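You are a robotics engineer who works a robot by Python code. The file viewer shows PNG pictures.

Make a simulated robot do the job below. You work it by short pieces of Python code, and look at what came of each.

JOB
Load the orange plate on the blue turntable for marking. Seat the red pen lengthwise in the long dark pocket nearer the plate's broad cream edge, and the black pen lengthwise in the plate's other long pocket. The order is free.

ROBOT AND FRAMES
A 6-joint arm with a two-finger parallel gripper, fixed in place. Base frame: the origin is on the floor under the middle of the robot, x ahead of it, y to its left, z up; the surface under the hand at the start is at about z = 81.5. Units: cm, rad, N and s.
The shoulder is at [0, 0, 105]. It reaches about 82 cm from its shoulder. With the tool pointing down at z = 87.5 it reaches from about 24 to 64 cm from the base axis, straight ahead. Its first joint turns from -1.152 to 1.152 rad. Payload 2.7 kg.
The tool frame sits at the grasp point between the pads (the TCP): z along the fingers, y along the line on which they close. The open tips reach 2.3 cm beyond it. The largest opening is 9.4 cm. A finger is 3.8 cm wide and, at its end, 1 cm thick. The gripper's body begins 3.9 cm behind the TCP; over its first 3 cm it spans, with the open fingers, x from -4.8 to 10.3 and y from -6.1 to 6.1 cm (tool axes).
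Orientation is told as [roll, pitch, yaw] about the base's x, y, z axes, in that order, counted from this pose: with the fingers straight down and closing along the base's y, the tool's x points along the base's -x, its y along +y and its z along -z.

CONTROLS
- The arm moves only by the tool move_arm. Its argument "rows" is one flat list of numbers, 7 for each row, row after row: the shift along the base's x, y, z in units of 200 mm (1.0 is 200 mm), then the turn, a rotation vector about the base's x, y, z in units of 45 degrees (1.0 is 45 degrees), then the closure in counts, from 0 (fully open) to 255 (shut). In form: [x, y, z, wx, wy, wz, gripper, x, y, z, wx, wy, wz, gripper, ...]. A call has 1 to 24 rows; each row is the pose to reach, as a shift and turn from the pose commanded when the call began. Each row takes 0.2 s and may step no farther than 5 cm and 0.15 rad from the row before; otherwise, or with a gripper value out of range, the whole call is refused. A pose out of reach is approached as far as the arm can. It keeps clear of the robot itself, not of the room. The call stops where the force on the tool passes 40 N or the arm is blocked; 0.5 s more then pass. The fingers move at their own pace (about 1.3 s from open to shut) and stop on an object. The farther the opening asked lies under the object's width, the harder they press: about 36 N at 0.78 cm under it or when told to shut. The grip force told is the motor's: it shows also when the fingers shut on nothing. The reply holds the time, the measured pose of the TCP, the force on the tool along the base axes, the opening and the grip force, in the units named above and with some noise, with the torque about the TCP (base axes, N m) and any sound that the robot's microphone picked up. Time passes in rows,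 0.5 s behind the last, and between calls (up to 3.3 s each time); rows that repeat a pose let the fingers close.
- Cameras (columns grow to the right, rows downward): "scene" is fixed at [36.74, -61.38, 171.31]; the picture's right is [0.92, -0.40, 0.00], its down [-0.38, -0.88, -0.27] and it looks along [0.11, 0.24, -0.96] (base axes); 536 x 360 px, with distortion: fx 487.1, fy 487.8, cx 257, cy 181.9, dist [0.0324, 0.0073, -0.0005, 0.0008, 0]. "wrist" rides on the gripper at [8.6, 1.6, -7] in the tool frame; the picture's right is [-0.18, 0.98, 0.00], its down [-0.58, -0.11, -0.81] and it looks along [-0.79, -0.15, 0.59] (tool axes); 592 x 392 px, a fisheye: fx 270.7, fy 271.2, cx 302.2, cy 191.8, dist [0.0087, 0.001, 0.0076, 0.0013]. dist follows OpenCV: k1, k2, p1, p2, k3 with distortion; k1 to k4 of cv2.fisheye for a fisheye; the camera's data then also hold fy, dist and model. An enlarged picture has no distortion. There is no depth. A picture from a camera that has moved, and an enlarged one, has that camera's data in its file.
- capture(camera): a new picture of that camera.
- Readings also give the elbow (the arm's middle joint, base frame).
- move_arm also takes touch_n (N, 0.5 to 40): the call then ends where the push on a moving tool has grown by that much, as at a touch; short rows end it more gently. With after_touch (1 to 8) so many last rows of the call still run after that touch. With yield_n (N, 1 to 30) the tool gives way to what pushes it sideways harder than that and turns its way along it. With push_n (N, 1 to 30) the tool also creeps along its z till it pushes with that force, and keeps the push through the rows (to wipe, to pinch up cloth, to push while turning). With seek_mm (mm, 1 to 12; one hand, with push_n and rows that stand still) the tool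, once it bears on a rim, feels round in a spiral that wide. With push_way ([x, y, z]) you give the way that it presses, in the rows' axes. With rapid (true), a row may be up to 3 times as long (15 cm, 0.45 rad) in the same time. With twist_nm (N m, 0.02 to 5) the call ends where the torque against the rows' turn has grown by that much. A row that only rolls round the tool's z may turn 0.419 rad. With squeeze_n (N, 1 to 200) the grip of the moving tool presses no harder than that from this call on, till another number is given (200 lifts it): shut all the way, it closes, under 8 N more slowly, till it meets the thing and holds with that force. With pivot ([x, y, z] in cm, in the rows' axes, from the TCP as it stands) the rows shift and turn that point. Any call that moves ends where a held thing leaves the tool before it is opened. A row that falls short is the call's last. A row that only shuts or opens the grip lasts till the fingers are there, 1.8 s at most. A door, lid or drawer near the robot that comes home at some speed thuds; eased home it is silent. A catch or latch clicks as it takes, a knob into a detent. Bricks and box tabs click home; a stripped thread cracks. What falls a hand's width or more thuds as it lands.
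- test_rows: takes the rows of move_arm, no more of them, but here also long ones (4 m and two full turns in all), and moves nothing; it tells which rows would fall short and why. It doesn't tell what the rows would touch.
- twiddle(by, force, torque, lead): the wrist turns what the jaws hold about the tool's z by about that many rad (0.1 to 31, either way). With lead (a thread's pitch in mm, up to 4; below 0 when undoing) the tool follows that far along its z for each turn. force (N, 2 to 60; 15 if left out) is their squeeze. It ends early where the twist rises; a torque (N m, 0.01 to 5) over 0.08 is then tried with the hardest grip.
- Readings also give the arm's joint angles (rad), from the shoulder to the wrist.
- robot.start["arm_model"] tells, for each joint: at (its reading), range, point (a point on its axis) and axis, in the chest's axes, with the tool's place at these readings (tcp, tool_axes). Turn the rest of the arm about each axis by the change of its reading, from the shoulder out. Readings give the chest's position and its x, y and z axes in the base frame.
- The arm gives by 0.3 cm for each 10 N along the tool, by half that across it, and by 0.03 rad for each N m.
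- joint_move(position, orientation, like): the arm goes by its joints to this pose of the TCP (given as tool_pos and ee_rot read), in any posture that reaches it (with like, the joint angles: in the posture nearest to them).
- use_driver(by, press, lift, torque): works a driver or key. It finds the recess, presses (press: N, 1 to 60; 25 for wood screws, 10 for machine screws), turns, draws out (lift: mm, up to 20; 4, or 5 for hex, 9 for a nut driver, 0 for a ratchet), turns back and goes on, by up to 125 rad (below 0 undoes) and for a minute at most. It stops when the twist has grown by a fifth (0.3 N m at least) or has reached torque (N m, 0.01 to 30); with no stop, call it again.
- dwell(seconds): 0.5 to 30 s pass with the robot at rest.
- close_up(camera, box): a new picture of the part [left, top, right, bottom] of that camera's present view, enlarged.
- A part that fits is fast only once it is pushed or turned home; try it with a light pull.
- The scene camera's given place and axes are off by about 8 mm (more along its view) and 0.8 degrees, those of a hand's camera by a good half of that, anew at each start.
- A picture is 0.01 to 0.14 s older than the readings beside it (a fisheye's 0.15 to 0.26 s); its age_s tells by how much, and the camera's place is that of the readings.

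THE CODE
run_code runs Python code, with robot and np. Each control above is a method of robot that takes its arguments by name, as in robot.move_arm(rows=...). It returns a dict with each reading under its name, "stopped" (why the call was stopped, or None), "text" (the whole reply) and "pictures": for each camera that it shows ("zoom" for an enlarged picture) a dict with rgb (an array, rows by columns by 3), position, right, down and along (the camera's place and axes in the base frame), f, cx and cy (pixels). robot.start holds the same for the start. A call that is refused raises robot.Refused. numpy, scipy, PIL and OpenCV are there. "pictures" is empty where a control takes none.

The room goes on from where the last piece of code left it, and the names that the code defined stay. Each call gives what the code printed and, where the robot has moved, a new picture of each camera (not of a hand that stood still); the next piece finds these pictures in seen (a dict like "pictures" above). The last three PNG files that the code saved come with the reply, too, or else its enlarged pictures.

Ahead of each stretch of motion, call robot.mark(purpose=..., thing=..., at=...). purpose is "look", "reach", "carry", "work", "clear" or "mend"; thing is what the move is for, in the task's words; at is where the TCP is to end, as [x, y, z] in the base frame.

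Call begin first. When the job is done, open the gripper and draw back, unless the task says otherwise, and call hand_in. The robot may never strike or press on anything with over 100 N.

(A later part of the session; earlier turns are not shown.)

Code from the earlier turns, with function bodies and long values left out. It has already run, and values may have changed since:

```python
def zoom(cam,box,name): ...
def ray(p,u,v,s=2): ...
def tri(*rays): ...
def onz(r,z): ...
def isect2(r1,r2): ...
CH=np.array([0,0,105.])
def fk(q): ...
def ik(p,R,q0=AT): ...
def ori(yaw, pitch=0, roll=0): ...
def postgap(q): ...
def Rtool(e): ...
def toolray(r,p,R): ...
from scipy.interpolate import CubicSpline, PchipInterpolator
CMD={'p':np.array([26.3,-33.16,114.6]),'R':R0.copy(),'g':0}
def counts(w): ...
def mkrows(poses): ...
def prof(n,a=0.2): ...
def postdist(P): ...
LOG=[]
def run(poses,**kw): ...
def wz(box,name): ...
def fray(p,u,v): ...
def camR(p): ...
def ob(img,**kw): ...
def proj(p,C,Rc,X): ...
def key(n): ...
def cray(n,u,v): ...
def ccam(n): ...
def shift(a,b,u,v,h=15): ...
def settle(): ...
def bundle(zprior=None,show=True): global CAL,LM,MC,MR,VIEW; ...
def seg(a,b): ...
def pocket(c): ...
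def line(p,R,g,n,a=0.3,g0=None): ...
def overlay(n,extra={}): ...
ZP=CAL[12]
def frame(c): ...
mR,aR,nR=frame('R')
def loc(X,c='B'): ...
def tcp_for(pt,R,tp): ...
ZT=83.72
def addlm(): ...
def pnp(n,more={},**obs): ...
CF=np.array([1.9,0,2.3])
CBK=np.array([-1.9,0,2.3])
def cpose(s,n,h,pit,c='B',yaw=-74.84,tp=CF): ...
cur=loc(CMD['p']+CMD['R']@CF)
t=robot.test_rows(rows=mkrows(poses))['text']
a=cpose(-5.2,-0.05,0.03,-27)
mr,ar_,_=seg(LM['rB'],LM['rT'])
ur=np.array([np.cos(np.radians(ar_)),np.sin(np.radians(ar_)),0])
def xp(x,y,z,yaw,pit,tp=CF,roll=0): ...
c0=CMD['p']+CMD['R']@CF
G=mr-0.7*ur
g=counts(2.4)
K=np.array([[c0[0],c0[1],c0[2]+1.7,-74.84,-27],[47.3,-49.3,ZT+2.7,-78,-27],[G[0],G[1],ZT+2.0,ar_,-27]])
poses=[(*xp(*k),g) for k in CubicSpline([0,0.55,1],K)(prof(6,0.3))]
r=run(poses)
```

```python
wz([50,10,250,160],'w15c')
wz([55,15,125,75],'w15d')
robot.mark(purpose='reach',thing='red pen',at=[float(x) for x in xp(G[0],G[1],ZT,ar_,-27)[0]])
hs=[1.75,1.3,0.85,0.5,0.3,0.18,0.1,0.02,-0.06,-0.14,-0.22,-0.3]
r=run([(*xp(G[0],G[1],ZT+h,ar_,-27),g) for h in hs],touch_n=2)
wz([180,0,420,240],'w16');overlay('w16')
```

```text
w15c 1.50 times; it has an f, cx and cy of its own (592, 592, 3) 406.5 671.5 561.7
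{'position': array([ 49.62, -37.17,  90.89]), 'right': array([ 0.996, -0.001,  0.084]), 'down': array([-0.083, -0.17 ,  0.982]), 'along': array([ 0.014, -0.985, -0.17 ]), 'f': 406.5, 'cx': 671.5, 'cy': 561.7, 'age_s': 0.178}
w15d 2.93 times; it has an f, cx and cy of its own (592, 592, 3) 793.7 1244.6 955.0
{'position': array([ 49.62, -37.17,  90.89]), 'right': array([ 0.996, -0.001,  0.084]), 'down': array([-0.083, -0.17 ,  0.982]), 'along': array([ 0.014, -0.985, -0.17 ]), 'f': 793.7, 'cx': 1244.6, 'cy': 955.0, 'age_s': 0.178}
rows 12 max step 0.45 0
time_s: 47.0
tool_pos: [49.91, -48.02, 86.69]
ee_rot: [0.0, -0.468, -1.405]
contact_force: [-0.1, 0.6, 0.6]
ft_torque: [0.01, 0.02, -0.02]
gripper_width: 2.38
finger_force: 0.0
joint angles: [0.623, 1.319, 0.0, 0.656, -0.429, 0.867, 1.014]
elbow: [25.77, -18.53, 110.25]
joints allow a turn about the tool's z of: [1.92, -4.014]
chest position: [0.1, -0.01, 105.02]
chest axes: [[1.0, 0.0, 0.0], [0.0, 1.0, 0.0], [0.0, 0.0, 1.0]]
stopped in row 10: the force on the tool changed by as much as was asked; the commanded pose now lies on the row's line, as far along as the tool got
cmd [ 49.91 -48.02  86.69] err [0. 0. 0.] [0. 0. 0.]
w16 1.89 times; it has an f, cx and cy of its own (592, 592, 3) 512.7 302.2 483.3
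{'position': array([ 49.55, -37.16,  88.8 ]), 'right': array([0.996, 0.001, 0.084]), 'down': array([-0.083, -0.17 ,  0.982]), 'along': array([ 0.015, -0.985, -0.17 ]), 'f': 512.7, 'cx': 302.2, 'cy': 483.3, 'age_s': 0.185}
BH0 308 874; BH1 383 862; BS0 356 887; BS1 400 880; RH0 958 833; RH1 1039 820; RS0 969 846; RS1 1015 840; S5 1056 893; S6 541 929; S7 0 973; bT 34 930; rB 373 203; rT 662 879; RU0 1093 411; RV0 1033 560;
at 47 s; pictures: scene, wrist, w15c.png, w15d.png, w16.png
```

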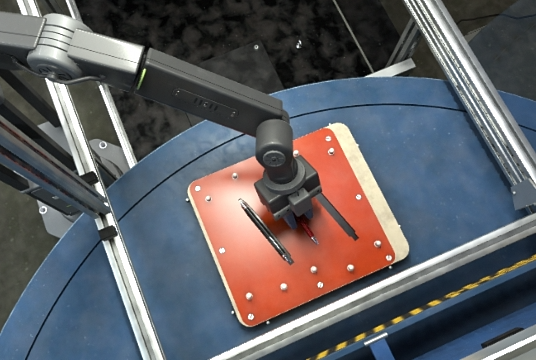

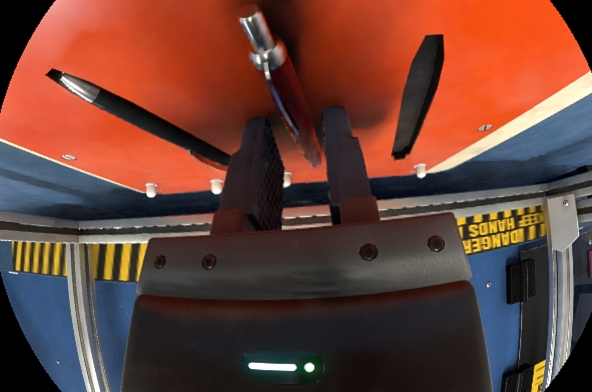

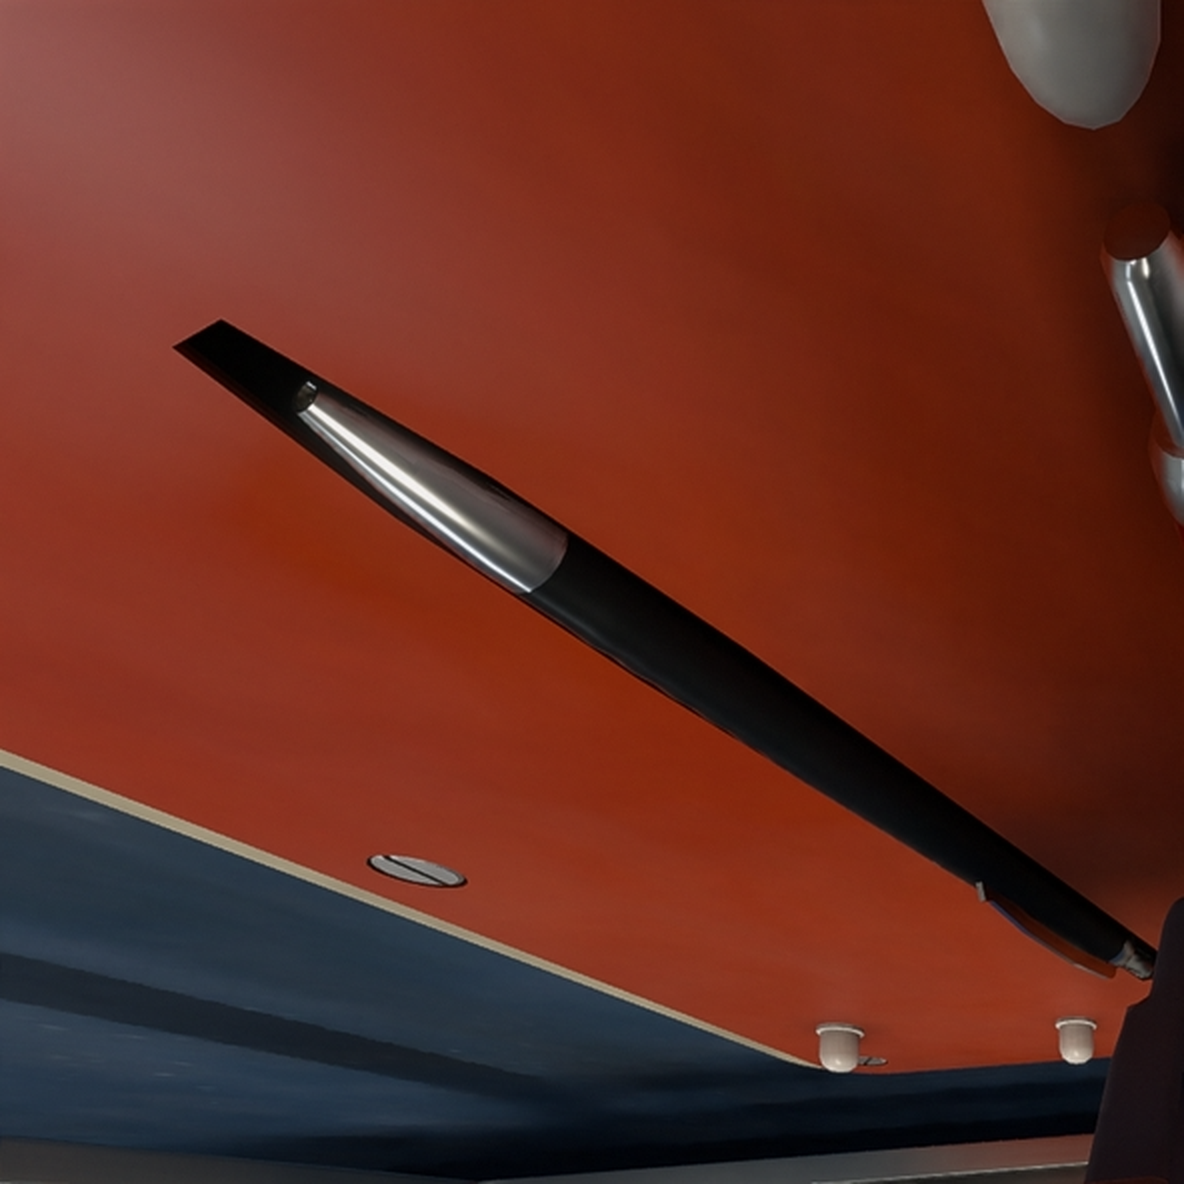

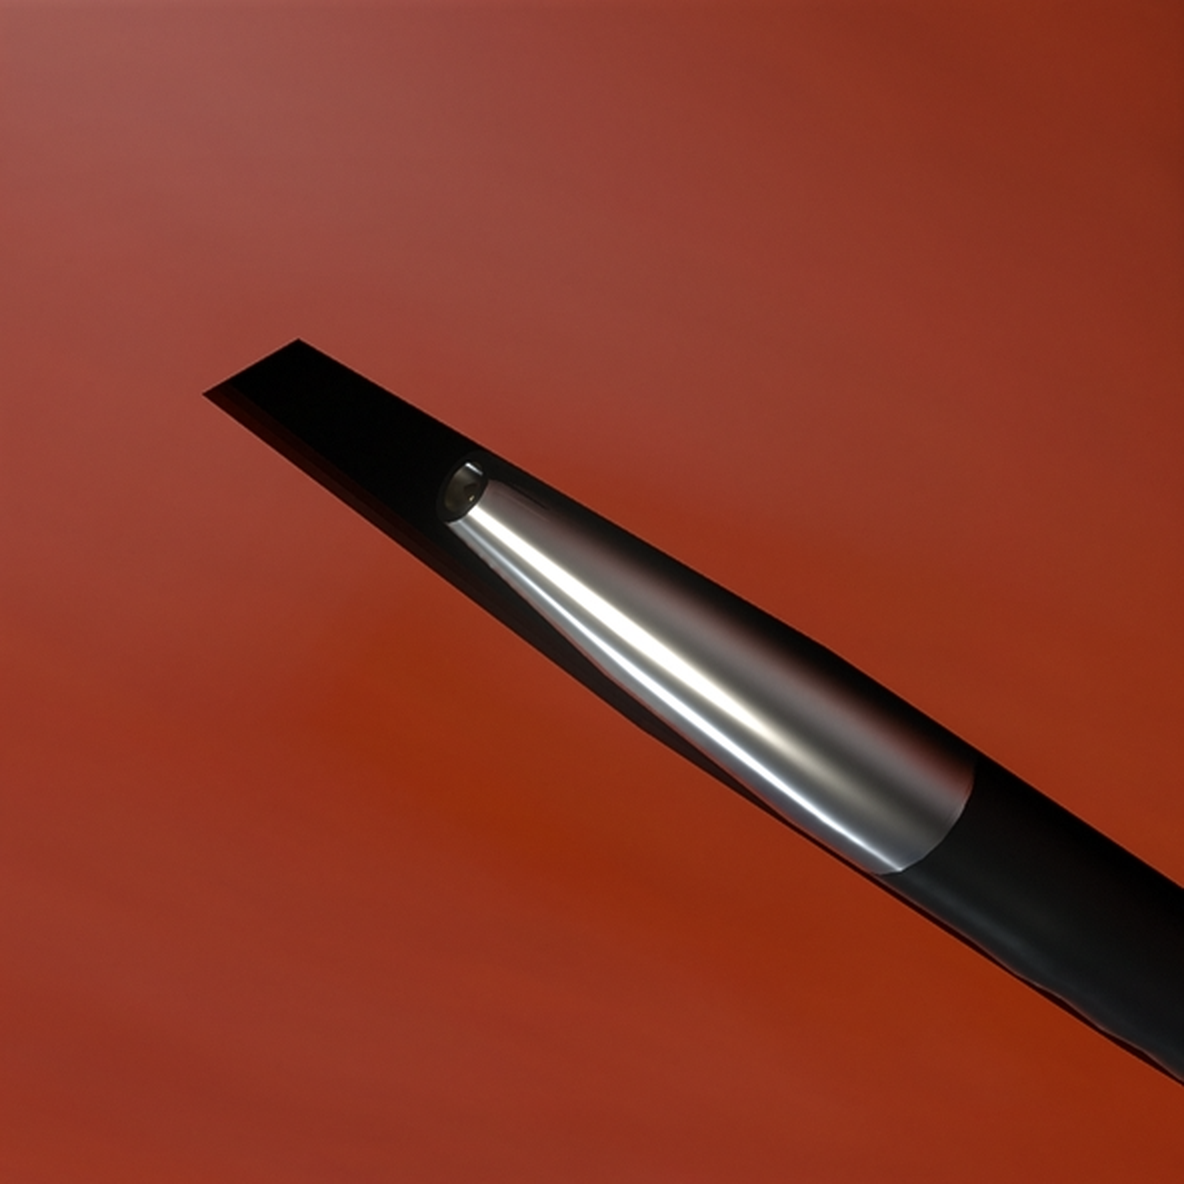

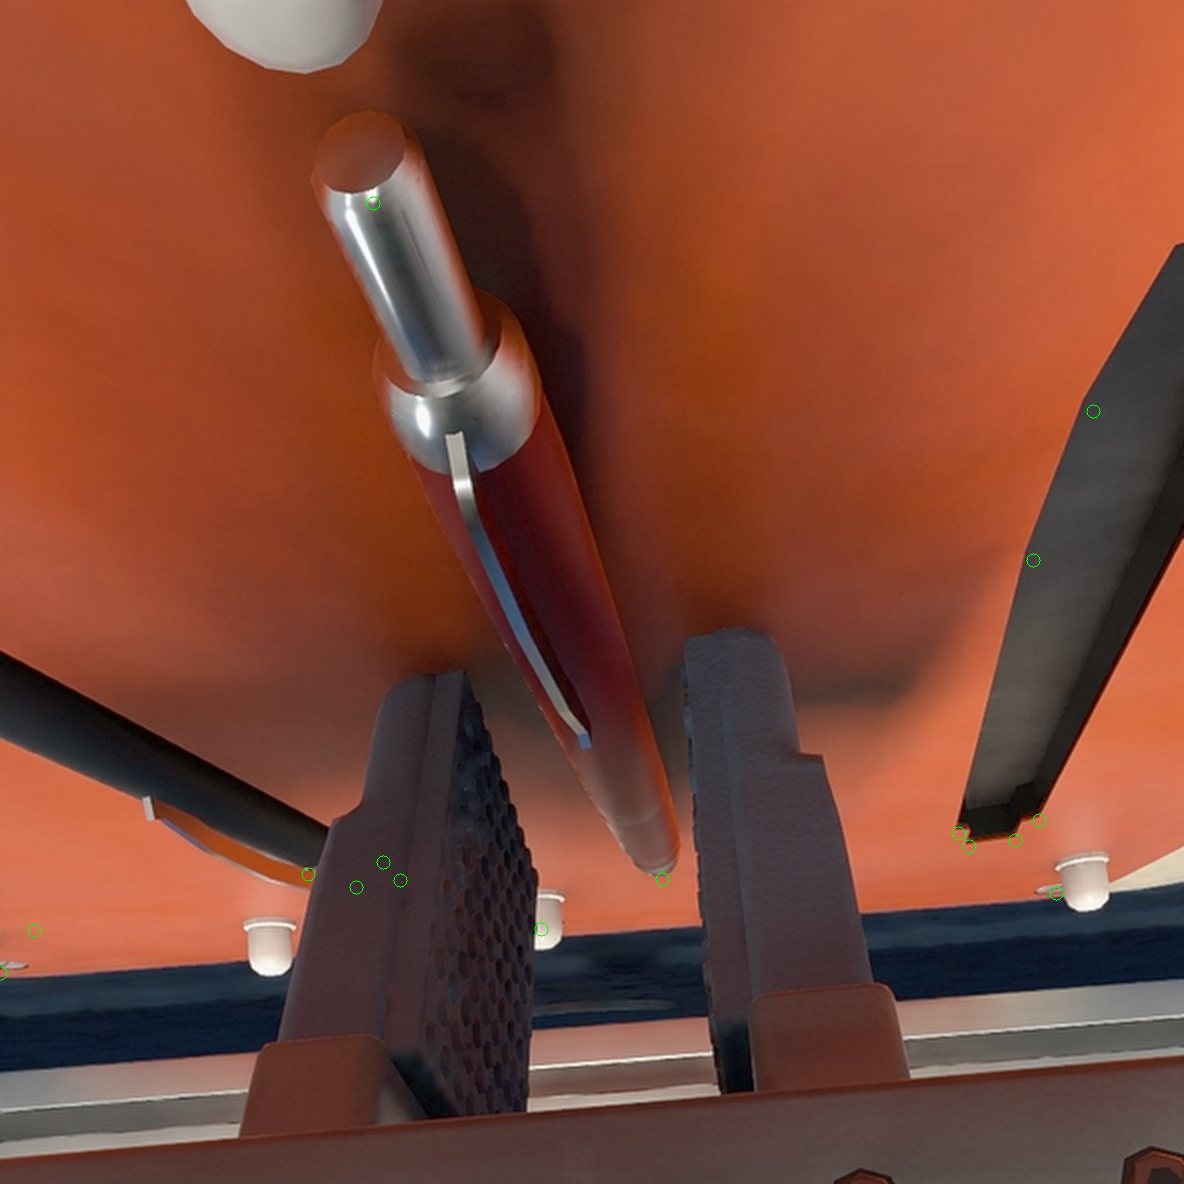

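```python
_=pnp('w15',more={'w15c':dict(BT0=(173,348),BT1=(221,319),S8=(417,871),S7=(869,1061))},RU0=(1046,185),RH0=(946,731),RH1=(1024,717),RS0=(957,752),RS1=(1002,745),S5=(1046,816))
X,e=tri(cray('w15c',307,397),cray('s15b',249,100));print('black tip',loc(X),e)
X,e=tri(cray('w15',363,778),cray('s15b',662,610));print('black button',loc(X),e)
X,e=tri(cray('w15c',1137,230),cray('zr',206,120));print('red button',X,X[2]-ZP,e)
o,d=cray('w15',1021,688);t=np.linalg.lstsq(d[:2,None],(LM['RH1']-o)[:2],rcond=None)[0][0];print('floor',(o+t*d)[2]-ZP)
pt,Rt=pnp('w16',RU0=(1083,402),RH0=(958,826),RH1=(1039,813),RS0=(969,841),RS1=(1015,834),S7=(3,966),RT0=(1176,245))
c=pt+Rt@CF;nr=np.array([-ur[1],ur[0],0]);print('corner',(c-mr)@ur,(c-mr)@nr,c[2]-ZP)
X2,e=tri(cray('w15c',1137,230),cray('w16',360,152));print('red button',X2,X2[2]-ZP,e)
```

```text
res [ 1.2 -0.  -1.6  1.1 -0.3  1.3 -0.3 -1.2 -0.3 -1.2 -0.5 -0.9 -0.5 -0.6  0.2  0.1  2.1  2.3 -1.5  0.3] corr [ 0.04   0.028 -0.014  0.    -0.004 -0.004]
tool [ 49.81  -48.12   88.633] read [ 49.82 -48.04  88.66] rpy [ -0.17  -26.829 -80.677]
black tip [ 6.993  0.062 -0.134] [0.0, 0.0]
black button [-7.176  0.132  0.041] [0.09, 0.09]
red button [ 48.801 -41.098  84.26 ] 0.594985580010885 [0.01, 0.01]
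floor -0.6238880174268218
res [-0.7 -1.1 -1.   0.5 -1.4  1.  -0.3 -0.9 -0.5 -0.1  0.8  1.2  2.1  0.5] corr [ 0.109  0.088 -0.068 -0.002 -0.005 -0.001]
tool [ 49.81  -48.073  86.646] read [ 49.91 -48.02  86.69] rpy [ -0.012 -26.992 -80.752]
corner -0.7018788896128813 -0.101989511496213 0.0690742634215411
red button [ 48.753 -41.298  83.935] 0.2696940434262416 [0.0, 0.0]
at 47 s; pictures: none, as the robot has not moved
```

```python
CMD['p'],CMD['R']=xp(G[0],G[1],ZT,ar_,-27)
G=G+0.08*nr
a=xp(G[0],G[1],ZT+0.02,ar_,-27)
robot.mark(purpose='reach',thing='red pen',at=[float(x) for x in a[0]])
r=run([(*a,g),(*a,255)],squeeze_n=6)
wz([220,0,360,180],'w17')
YM=12.0;um=np.array([np.cos(np.radians(YM)),np.sin(np.radians(YM)),0]);GM=np.array([39.8,-32.0,0])
if r['gripper_width']>0.9:
    robot.mark(purpose='carry',thing='red pen',at=[float(x) for x in xp(GM[0],GM[1],81.55,YM,-27)[0]])
    r=run([(*xp(G[0]-0.15*h*h/3,G[1]+0.2*h*h/3,ZT+h,ar_,-27),255) for h in (0.3,1.0,1.8,2.3)])
    wz([220,0,360,180],'w18')
```

```text
rows 2 max step 0.08 0
time_s: 48.5
tool_pos: [49.96, -48.12, 86.76]
ee_rot: [0.0, -0.468, -1.406]
contact_force: [0.3, 0.3, -0.4]
ft_torque: [0.0, 0.01, -0.02]
gripper_width: 1.04
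finger_force: 16.6
joint angles: [0.623, 1.323, 0.0, 0.648, -0.428, 0.873, 1.011]
elbow: [25.9, -18.44, 110.1]
joints allow a turn about the tool's z of: [1.92, -4.014]
chest position: [0.1, -0.01, 105.02]
chest axes: [[1.0, 0.0, 0.0], [0.0, 1.0, 0.0], [0.0, 0.0, 1.0]]
cmd [ 49.99  -48.045  86.652] err [-0.03  -0.075  0.108] [0.183 0.03  0.12 ]
w17 2.61 times; it has an f, cx and cy of its own (592, 592, 3) 707.2 337.2 622.7
{'position': array([ 49.68, -37.1 ,  89.12]), 'right': array([ 0.996, -0.001,  0.085]), 'down': array([-0.083, -0.169,  0.982]), 'along': array([ 0.014, -0.986, -0.169]), 'f': 707.2, 'cx': 337.2, 'cy': 622.7, 'age_s': 0.192}
rows 4 max step 0.82 0
time_s: 49.7
tool_pos: [49.52, -47.74, 89.05]
ee_rot: [0.0, -0.468, -1.406]
contact_force: [-0.4, -0.7, 0.5]
ft_torque: [0.02, -0.01, 0.03]
gripper_width: 1.03
finger_force: 15.5
joint angles: [0.623, 1.251, 0.0, 0.719, -0.428, 0.873, 1.012]
elbow: [25.14, -18.13, 112.26]
joints allow a turn about the tool's z of: [1.92, -4.014]
chest position: [0.1, -0.01, 105.02]
chest axes: [[1.0, 0.0, 0.0], [0.0, 1.0, 0.0], [0.0, 0.0, 1.0]]
cmd [ 49.726 -47.692  88.932] err [-0.206 -0.048  0.118] [0.183 0.03  0.12 ]
w18 2.61 times; it has an f, cx and cy of its own (592, 592, 3) 707.2 337.2 622.7
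{'position': array([ 49.43, -36.79,  91.25]), 'right': array([ 0.996, -0.001,  0.085]), 'down': array([-0.083, -0.172,  0.982]), 'along': array([ 0.014, -0.985, -0.171]), 'f': 707.2, 'cx': 337.2, 'cy': 622.7, 'age_s': 0.189}
at 50 s; pictures: scene, wrist, w17.png, w18.png
```

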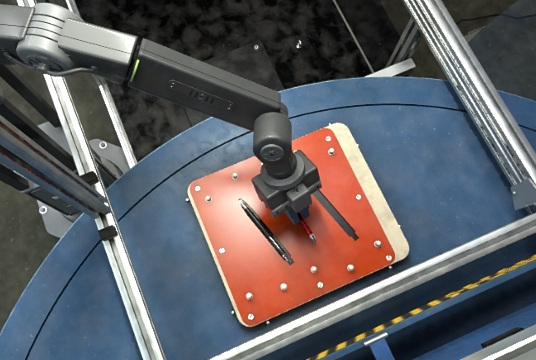

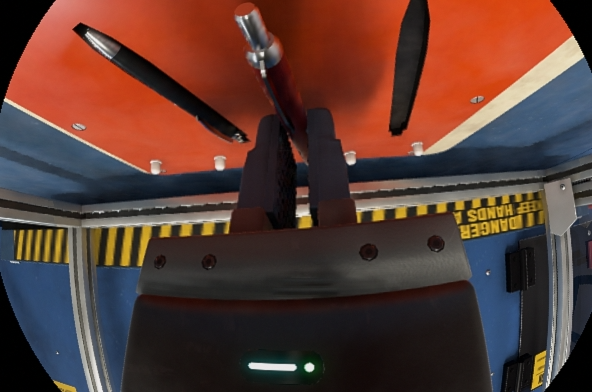

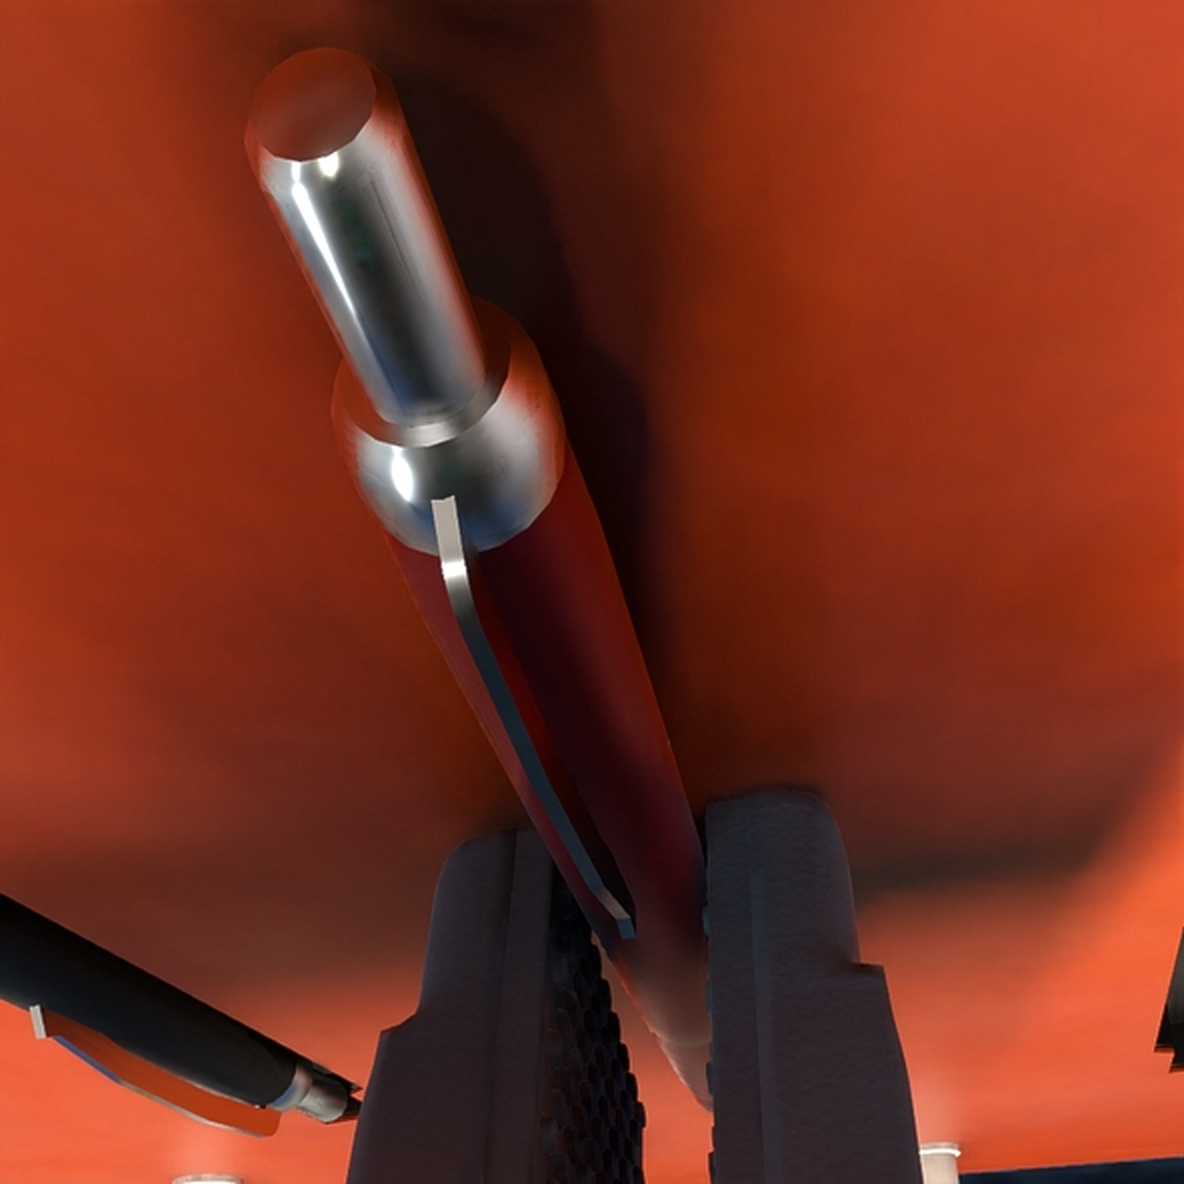

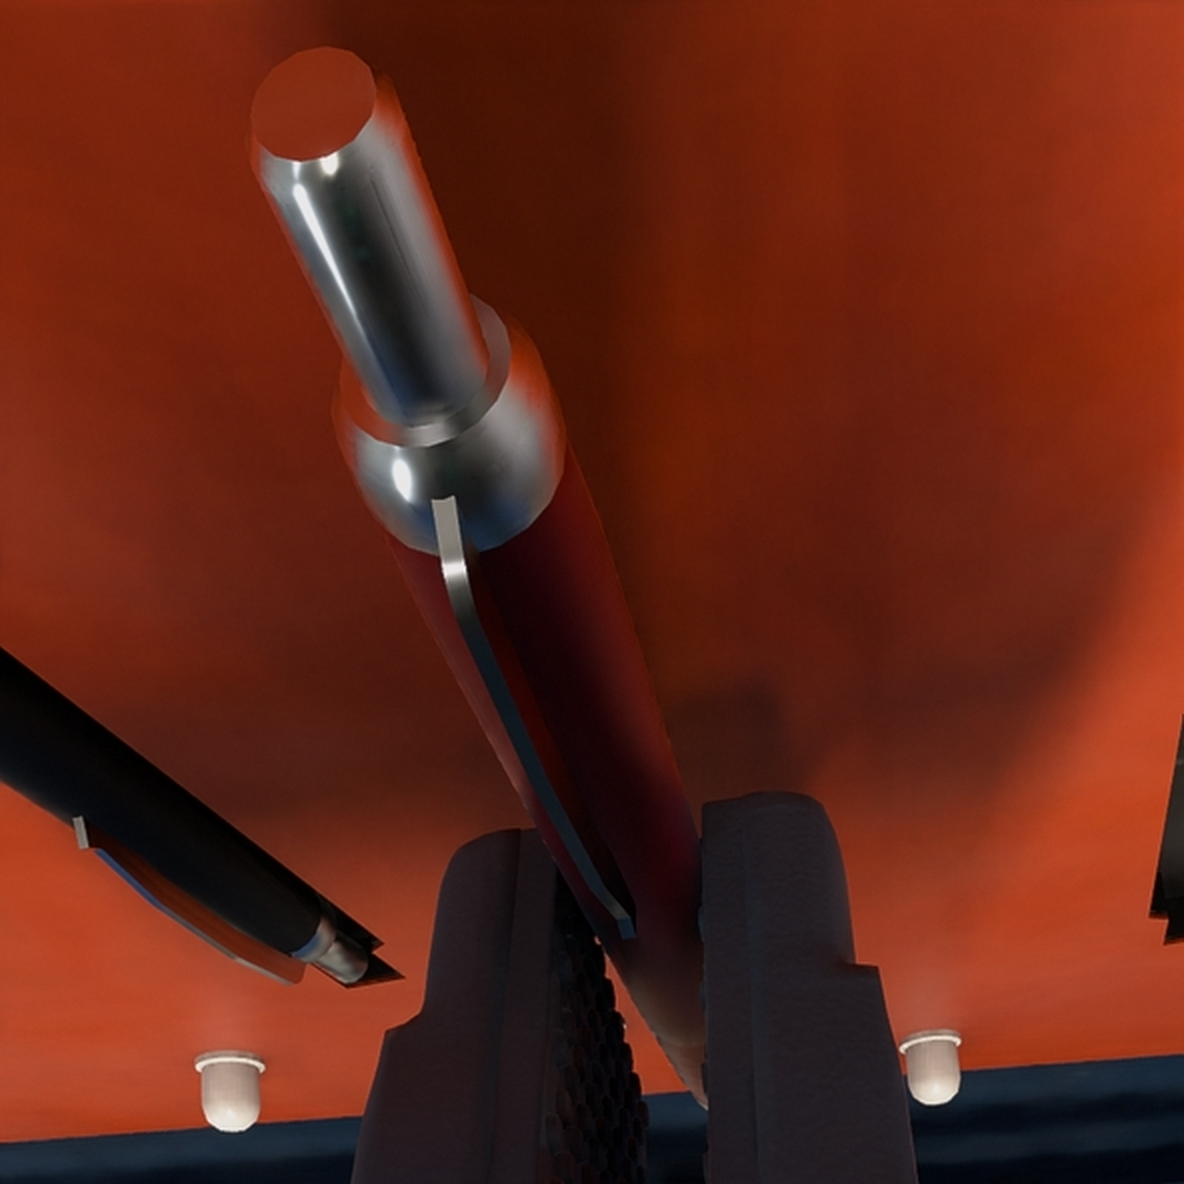

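```python
print('edge',[onz(cray('w6b',*uv),ZP-0.1) for uv in [(545,0),(1183,144)]])
print('groove',[onz(cray('s_right',u,v),81.5)[:2] for u,v in [(243,437),(400,302),(600,224)]])
# could this same grip reach the pocket?
Gp=mR-0.7*aR
p_,R_=xp(Gp[0],Gp[1],ZT+0.1,105.13,-27);print('same grip: wrist distance',np.linalg.norm(p_-17.2*R_[:,2]-CH))
def check(poses,q=None):
    q=np.array(LOG[-1]['joint angles']) if q is None else q
    for p_,R_,_ in poses:
        q,e=ik(p_,R_,q);W=p_-17.2*R_[:,2]
        print(np.round(p_,1),np.round(q,2),round(e,2),'reach',round(np.linalg.norm(W-CH),1),'gap',round(postgap(q),1),'cam',np.round(p_+R_@MC,1))
    return q
c0=CMD['p']+CMD['R']@CF
K=np.array([[c0[0],c0[1],c0[2],ar_,-27],[46.2,-42.0,ZT+3.1,-48,-27],[42.2,-35.2,ZT+2.9,-10,-27],[GM[0]+0.3,GM[1]-0.2,ZT+1.2,YM-2,-27],[GM[0],GM[1],82.4,YM,-27]])
poses1=[(*xp(*k),255) for k in PchipInterpolator([0,0.29,0.62,0.84,1],K)(prof(18,0.18))]
q=check(poses1[1::2]);print(robot.test_rows(rows=mkrows(poses1))['text'])
PIT=50;SC=0.8
G2=GM+um*(0.7+SC);q=check([(*xp(G2[0],G2[1],81.55,YM,PIT,CBK),0)],q)
for pit,sc in[(47,1.5),(50,0.8),(52,0.4),(54,0),(55,0)]:
    Gp=mR+sc*aR;a=xp(Gp[0],Gp[1],ZT+0.05,105.13,pit,CBK);check([(*a,0)],q)
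print(robot.test_rows(rows=mkrows([poses1[-1],(*xp(G2[0],G2[1],81.55,YM,PIT,CBK),0),(*xp(48,-41,87,60,55,CBK),0),(*a,0)]))['text'])
```

```text
edge [array([ 45.972, -35.215,  83.565]), array([ 54.412, -35.277,  83.565])]
groove [array([ 19.667, -35.764]), array([ 38.021, -29.376]), array([ 59.219, -29.83 ])]
same grip: wrist distance 81.76625807210412
[ 49.3 -47.   89.1] [ 0.62  1.19  0.    0.85 -0.43  0.78  0.96] 0.0 reach 61.7 gap 15.2 cam [ 48.2 -36.1  91.4]
[ 48.  -44.9  89.5] [ 0.63  1.04  0.    1.11 -0.37  0.59  0.73] 0.0 reach 58.5 gap 14.9 cam [ 44.4 -34.6  91.8]
[ 46.6 -42.3  89.7] [ 0.64  0.93  0.    1.3  -0.19  0.45  0.34] 0.0 reach 55.2 gap 14.6 cam [ 40.4 -33.3  92. ]
[ 45.  -39.3  89.7] [ 0.65  0.85  0.    1.42  0.12  0.4  -0.21] 0.0 reach 52.1 gap 14.1 cam [ 36.5 -32.3  92. ]
[ 43.4 -36.3  89.6] [ 0.67  0.79  0.    1.5   0.42  0.45 -0.75] 0.0 reach 49.6 gap 13.4 cam [ 33.4 -31.9  91.9]
[ 41.9 -33.8  89.2] [ 0.7   0.76  0.    1.55  0.6   0.53 -1.16] 0.0 reach 47.9 gap 12.5 cam [ 31.1 -32.   91.4]
[ 40.7 -32.1  87.8] [ 0.71  0.77  0.    1.58  0.69  0.59 -1.43] 0.0 reach 47.1 gap 11.9 cam [ 29.8 -32.4  90.1]
[ 40.5 -31.9  86.1] [ 0.72  0.81  0.    1.58  0.72  0.58 -1.5 ] 0.0 reach 47.0 gap 11.6 cam [ 29.5 -32.5  88.3]
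[ 40.4 -31.9  85.3] [ 0.72  0.83  0.    1.57  0.74  0.57 -1.52] 0.0 reach 47.1 gap 11.6 cam [ 29.5 -32.6  87.6]
rows 18 max step 1.76 0.141
every row is in reach
[ 41.8 -31.6  84.5] [ 0.42  1.38  0.    0.76 -0.47  1.75 -0.53] 0.0 reach 62.5 gap 22.5 cam [ 41.2 -30.1  95.6]
[ 55.6 -48.   86.7] [ 0.56  1.4   0.    0.67 -0.97  0.65 -1.72] 0.0 reach 63.8 gap 17.6 cam [ 54.3 -49.2  97.8]
[ 55.8 -48.5  86.7] [ 0.56  1.41  0.    0.68 -1.08  0.63 -1.63] 0.0 reach 63.8 gap 17.4 cam [ 54.3 -49.2  97.8]
[ 55.8 -48.8  86.7] [ 0.57  1.41  0.    0.69 -1.15  0.62 -1.56] 0.0 reach 63.8 gap 17.2 cam [ 54.3 -49.1  97.8]
[ 55.9 -49.1  86.7] [ 0.57  1.42  0.    0.7  -1.23  0.61 -1.49] 0.0 reach 63.8 gap 17.0 cam [ 54.2 -49.   97.7]
[ 55.9 -49.   86.6] [ 0.57  1.41  0.    0.72 -1.29  0.61 -1.44] 0.0 reach 63.7 gap 17.0 cam [ 54.2 -48.7  97.7]
rows 4 max step 18.71 1.618
would fall short: row 4 (row 4: the arm is stretched; short by 11.3 cm and 5.219 rad; another posture of the arm reaches the last pose)
at 50 s; pictures: scene, wrist
```

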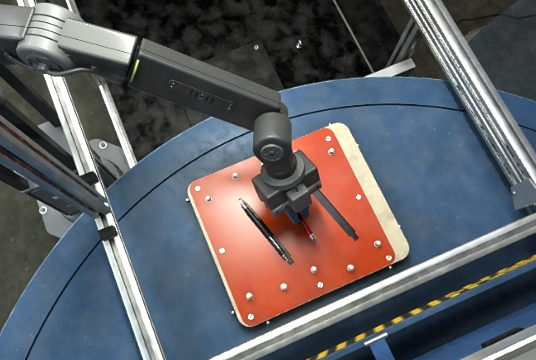

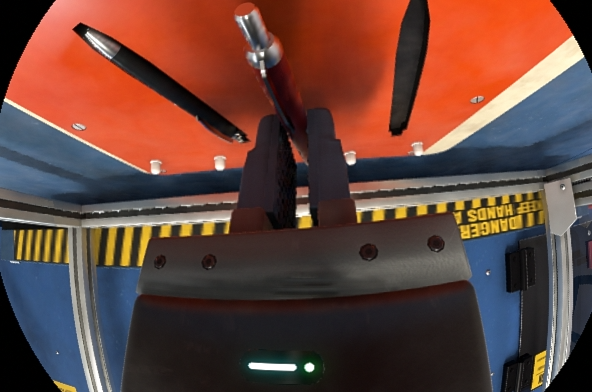

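```python
GM=np.array([39.8,-31.3,0])
K=np.array([[c0[0],c0[1],c0[2],ar_,-27],[46.2,-41.8,ZT+3.1,-48,-27],[42.2,-34.7,ZT+2.9,-10,-27],[GM[0]+0.3,GM[1]-0.2,ZT+1.2,YM-2,-27],[GM[0],GM[1],82.5,YM,-27]])
poses1=[(*xp(*k),255) for k in PchipInterpolator([0,0.29,0.62,0.84,1],K)(prof(18,0.18))]
robot.mark(purpose='carry',thing='red pen',at=[float(x) for x in xp(GM[0],GM[1],81.55,YM,-27)[0]])
r=run(poses1)
wz([220,0,360,180],'w19')
wz([60,20,330,230],'w19b');overlay('w19b')
```

```text
rows 18 max step 1.82 0.141
time_s: 53.6
tool_pos: [40.27, -31.16, 85.54]
ee_rot: [0.003, -0.473, 0.206]
contact_force: [0.4, -0.1, 0.1]
ft_torque: [-0.01, -0.02, 0.0]
gripper_width: 1.03
finger_force: 15.6
joint angles: [0.712, 0.812, 0.0, 1.597, 0.749, 0.562, -1.529]
elbow: [18.97, -16.49, 125.09]
joints allow a turn about the tool's z of: [4.538, -1.396]
chest position: [0.1, -0.01, 105.02]
chest axes: [[1.0, 0.0, 0.0], [0.0, 1.0, 0.0], [0.0, 0.0, 1.0]]
cmd [ 40.435 -31.165  85.412] err [-0.165  0.005  0.128] [ 0.171 -0.067 -0.119]
w19 2.61 times; it has an f, cx and cy of its own (592, 592, 3) 707.2 337.2 622.7
{'position': array([ 29.34, -31.94,  87.79]), 'right': array([-0.041,  0.996,  0.085]), 'down': array([ 0.17 , -0.077,  0.983]), 'along': array([ 0.985,  0.055, -0.166]), 'f': 707.2, 'cx': 337.2, 'cy': 622.7, 'age_s': 0.179}
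w19b 1.36 times; it has an f, cx and cy of its own (592, 592, 3) 368.0 548.1 454.3
{'position': array([ 29.34, -31.94,  87.79]), 'right': array([-0.041,  0.996,  0.085]), 'down': array([ 0.17 , -0.077,  0.983]), 'along': array([ 0.985,  0.055, -0.166]), 'f': 368.0, 'cx': 548.1, 'cy': 454.3, 'age_s': 0.179}
BH1 7 926; BT0 461 824; BT1 495 832; RH0 397 973; RH1 440 975; RS0 380 976; RS1 406 978; RT0 737 931; RT1 748 933; S1 516 604; S2 857 889; S3 927 948; S4 637 971; S5 341 995; bB 242 771; rB 709 926; rT 245 976; BU0 373 831; BU1 452 847; BV0 263 846; BV1 369 865; RU0 693 935; RU1 720 939; RV0 633 942; RV1 669 946;
at 54 s; pictures: scene, wrist, w19.png, w19b.png
```

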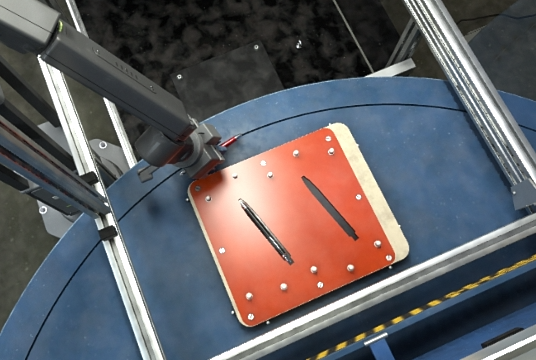

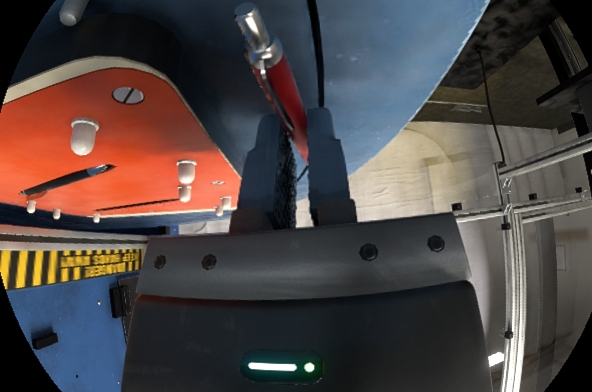

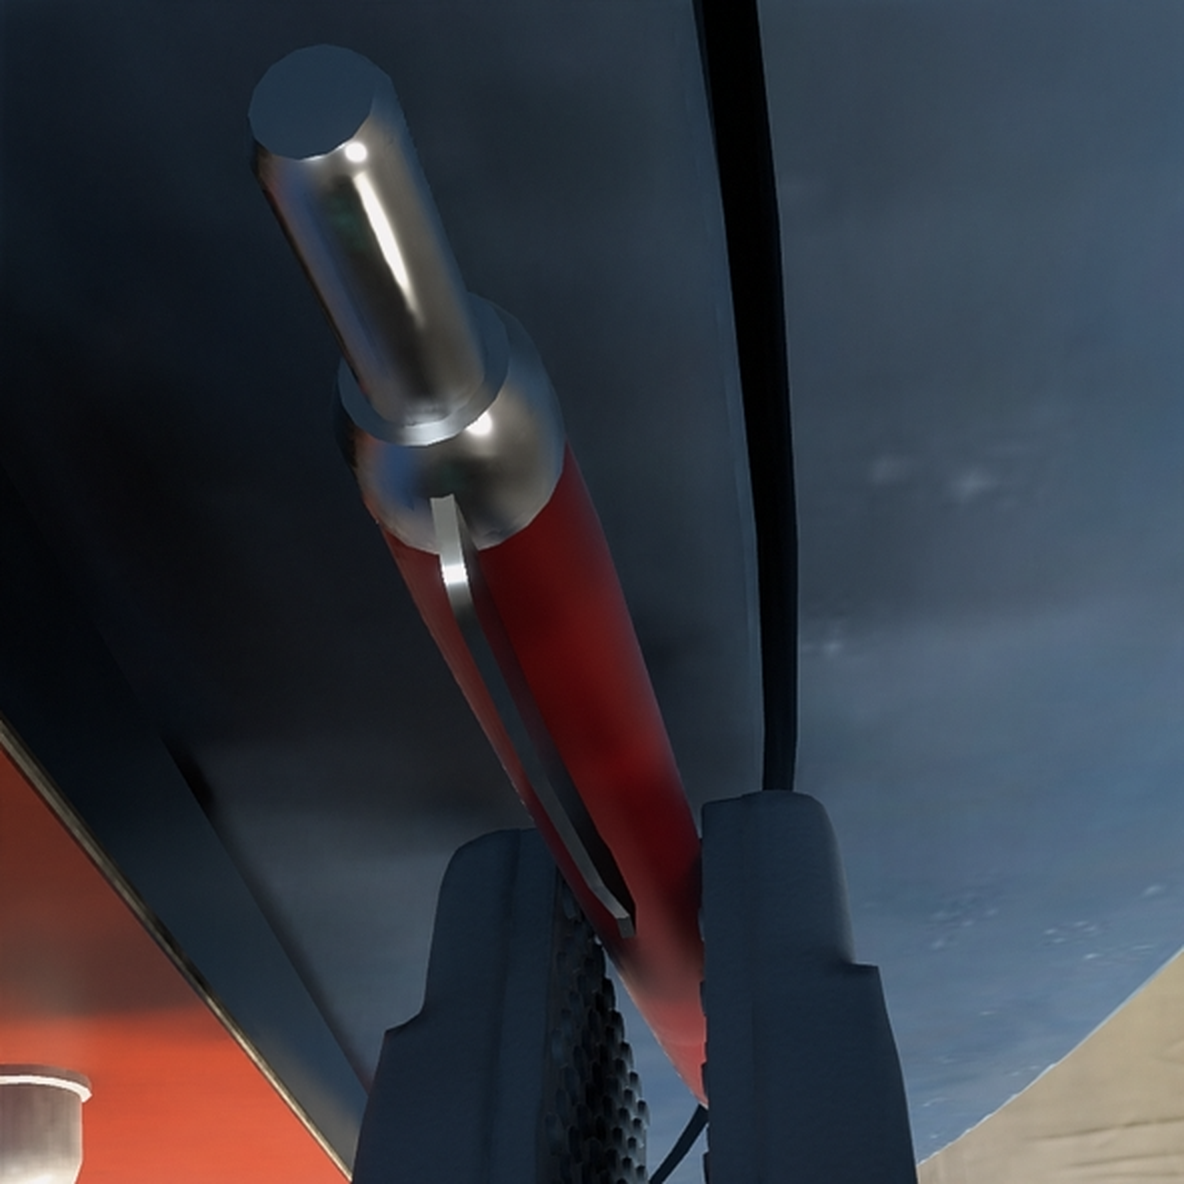

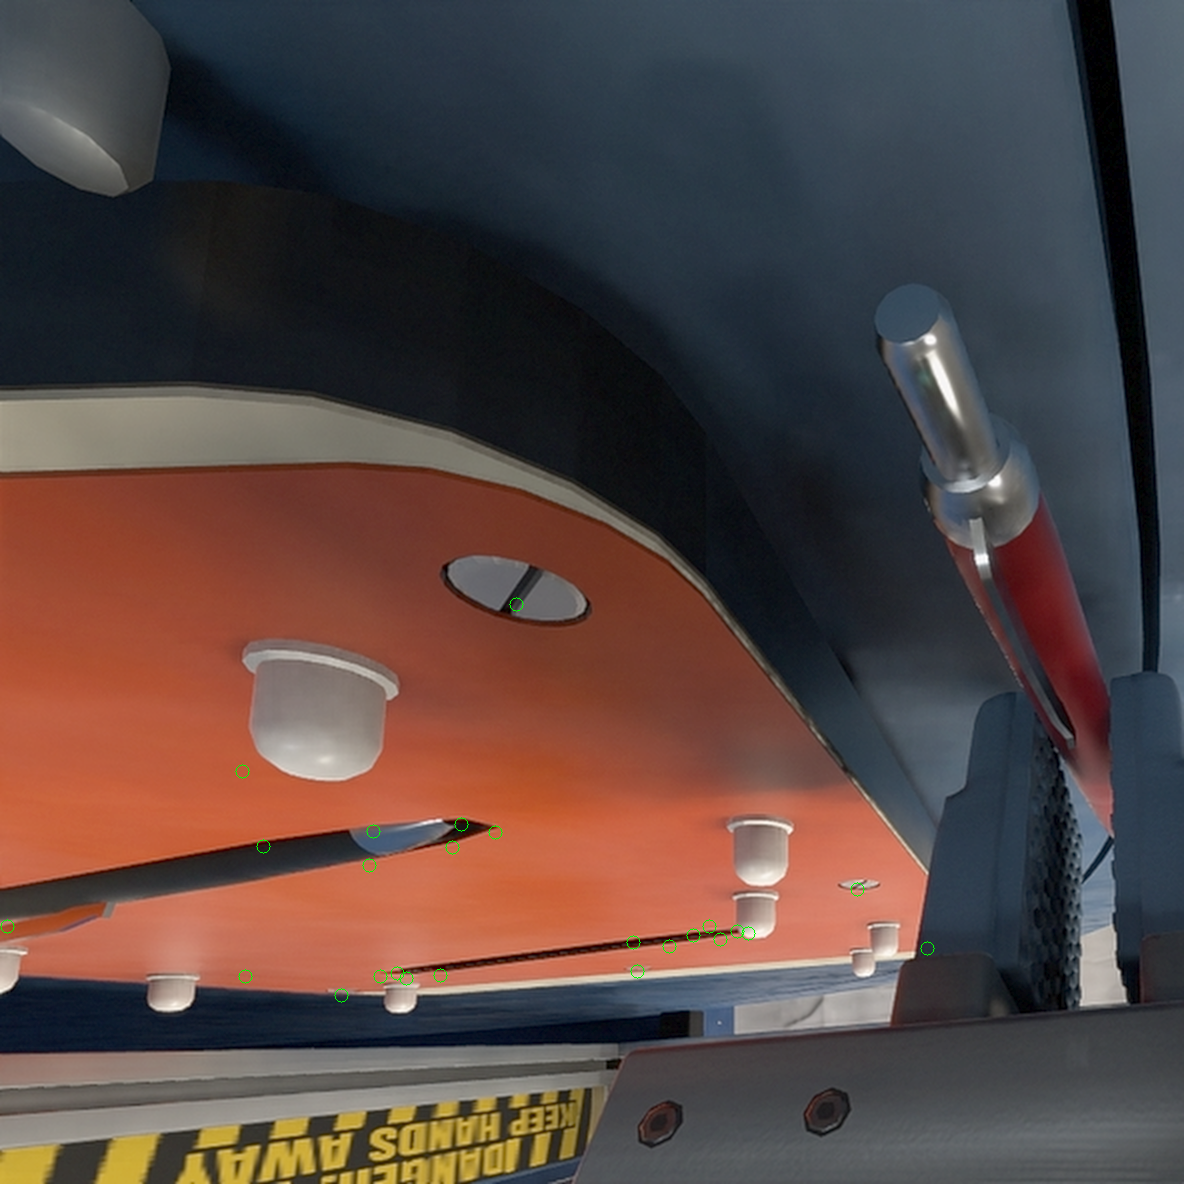

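```python
zs=[82.25,82.0,81.85]+list(np.arange(81.75,80.9,-0.09))
r=run([(*xp(GM[0],GM[1],z,YM,-27),255) for z in zs],touch_n=2)
print('corner',np.array(r['tool_pos'])+Rtool(r['ee_rot'])@CF)
wz([220,0,360,180],'w20')
```

```text
rows 13 max step 0.25 0.0
time_s: 56.2
tool_pos: [40.22, -31.2, 84.39]
ee_rot: [0.003, -0.473, 0.206]
contact_force: [-0.1, -0.5, 0.0]
ft_torque: [0.01, 0.0, -0.04]
gripper_width: 1.03
finger_force: 15.2
joint angles: [0.714, 0.836, 0.0, 1.593, 0.771, 0.548, -1.555]
elbow: [19.53, -16.54, 124.42]
joints allow a turn about the tool's z of: [4.538, -1.396]
chest position: [0.1, -0.01, 105.02]
chest axes: [[1.0, 0.0, 0.0], [0.0, 1.0, 0.0], [0.0, 0.0, 1.0]]
stopped in row 10: the force on the tool changed by as much as was asked; the commanded pose now lies on the row's line, as far along as the tool got
cmd [ 40.22 -31.2   84.39] err [0. 0. 0.] [0. 0. 0.]
corner [ 39.589 -31.325  81.477]
w20 2.61 times; it has an f, cx and cy of its own (592, 592, 3) 707.2 337.2 622.7
{'position': array([ 29.29, -31.85,  86.65]), 'right': array([-0.041,  0.995,  0.086]), 'down': array([ 0.169, -0.078,  0.983]), 'along': array([ 0.985,  0.055, -0.165]), 'f': 707.2, 'cx': 337.2, 'cy': 622.7, 'age_s': 0.199}
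at 56 s; pictures: scene, wrist, w20.png
```

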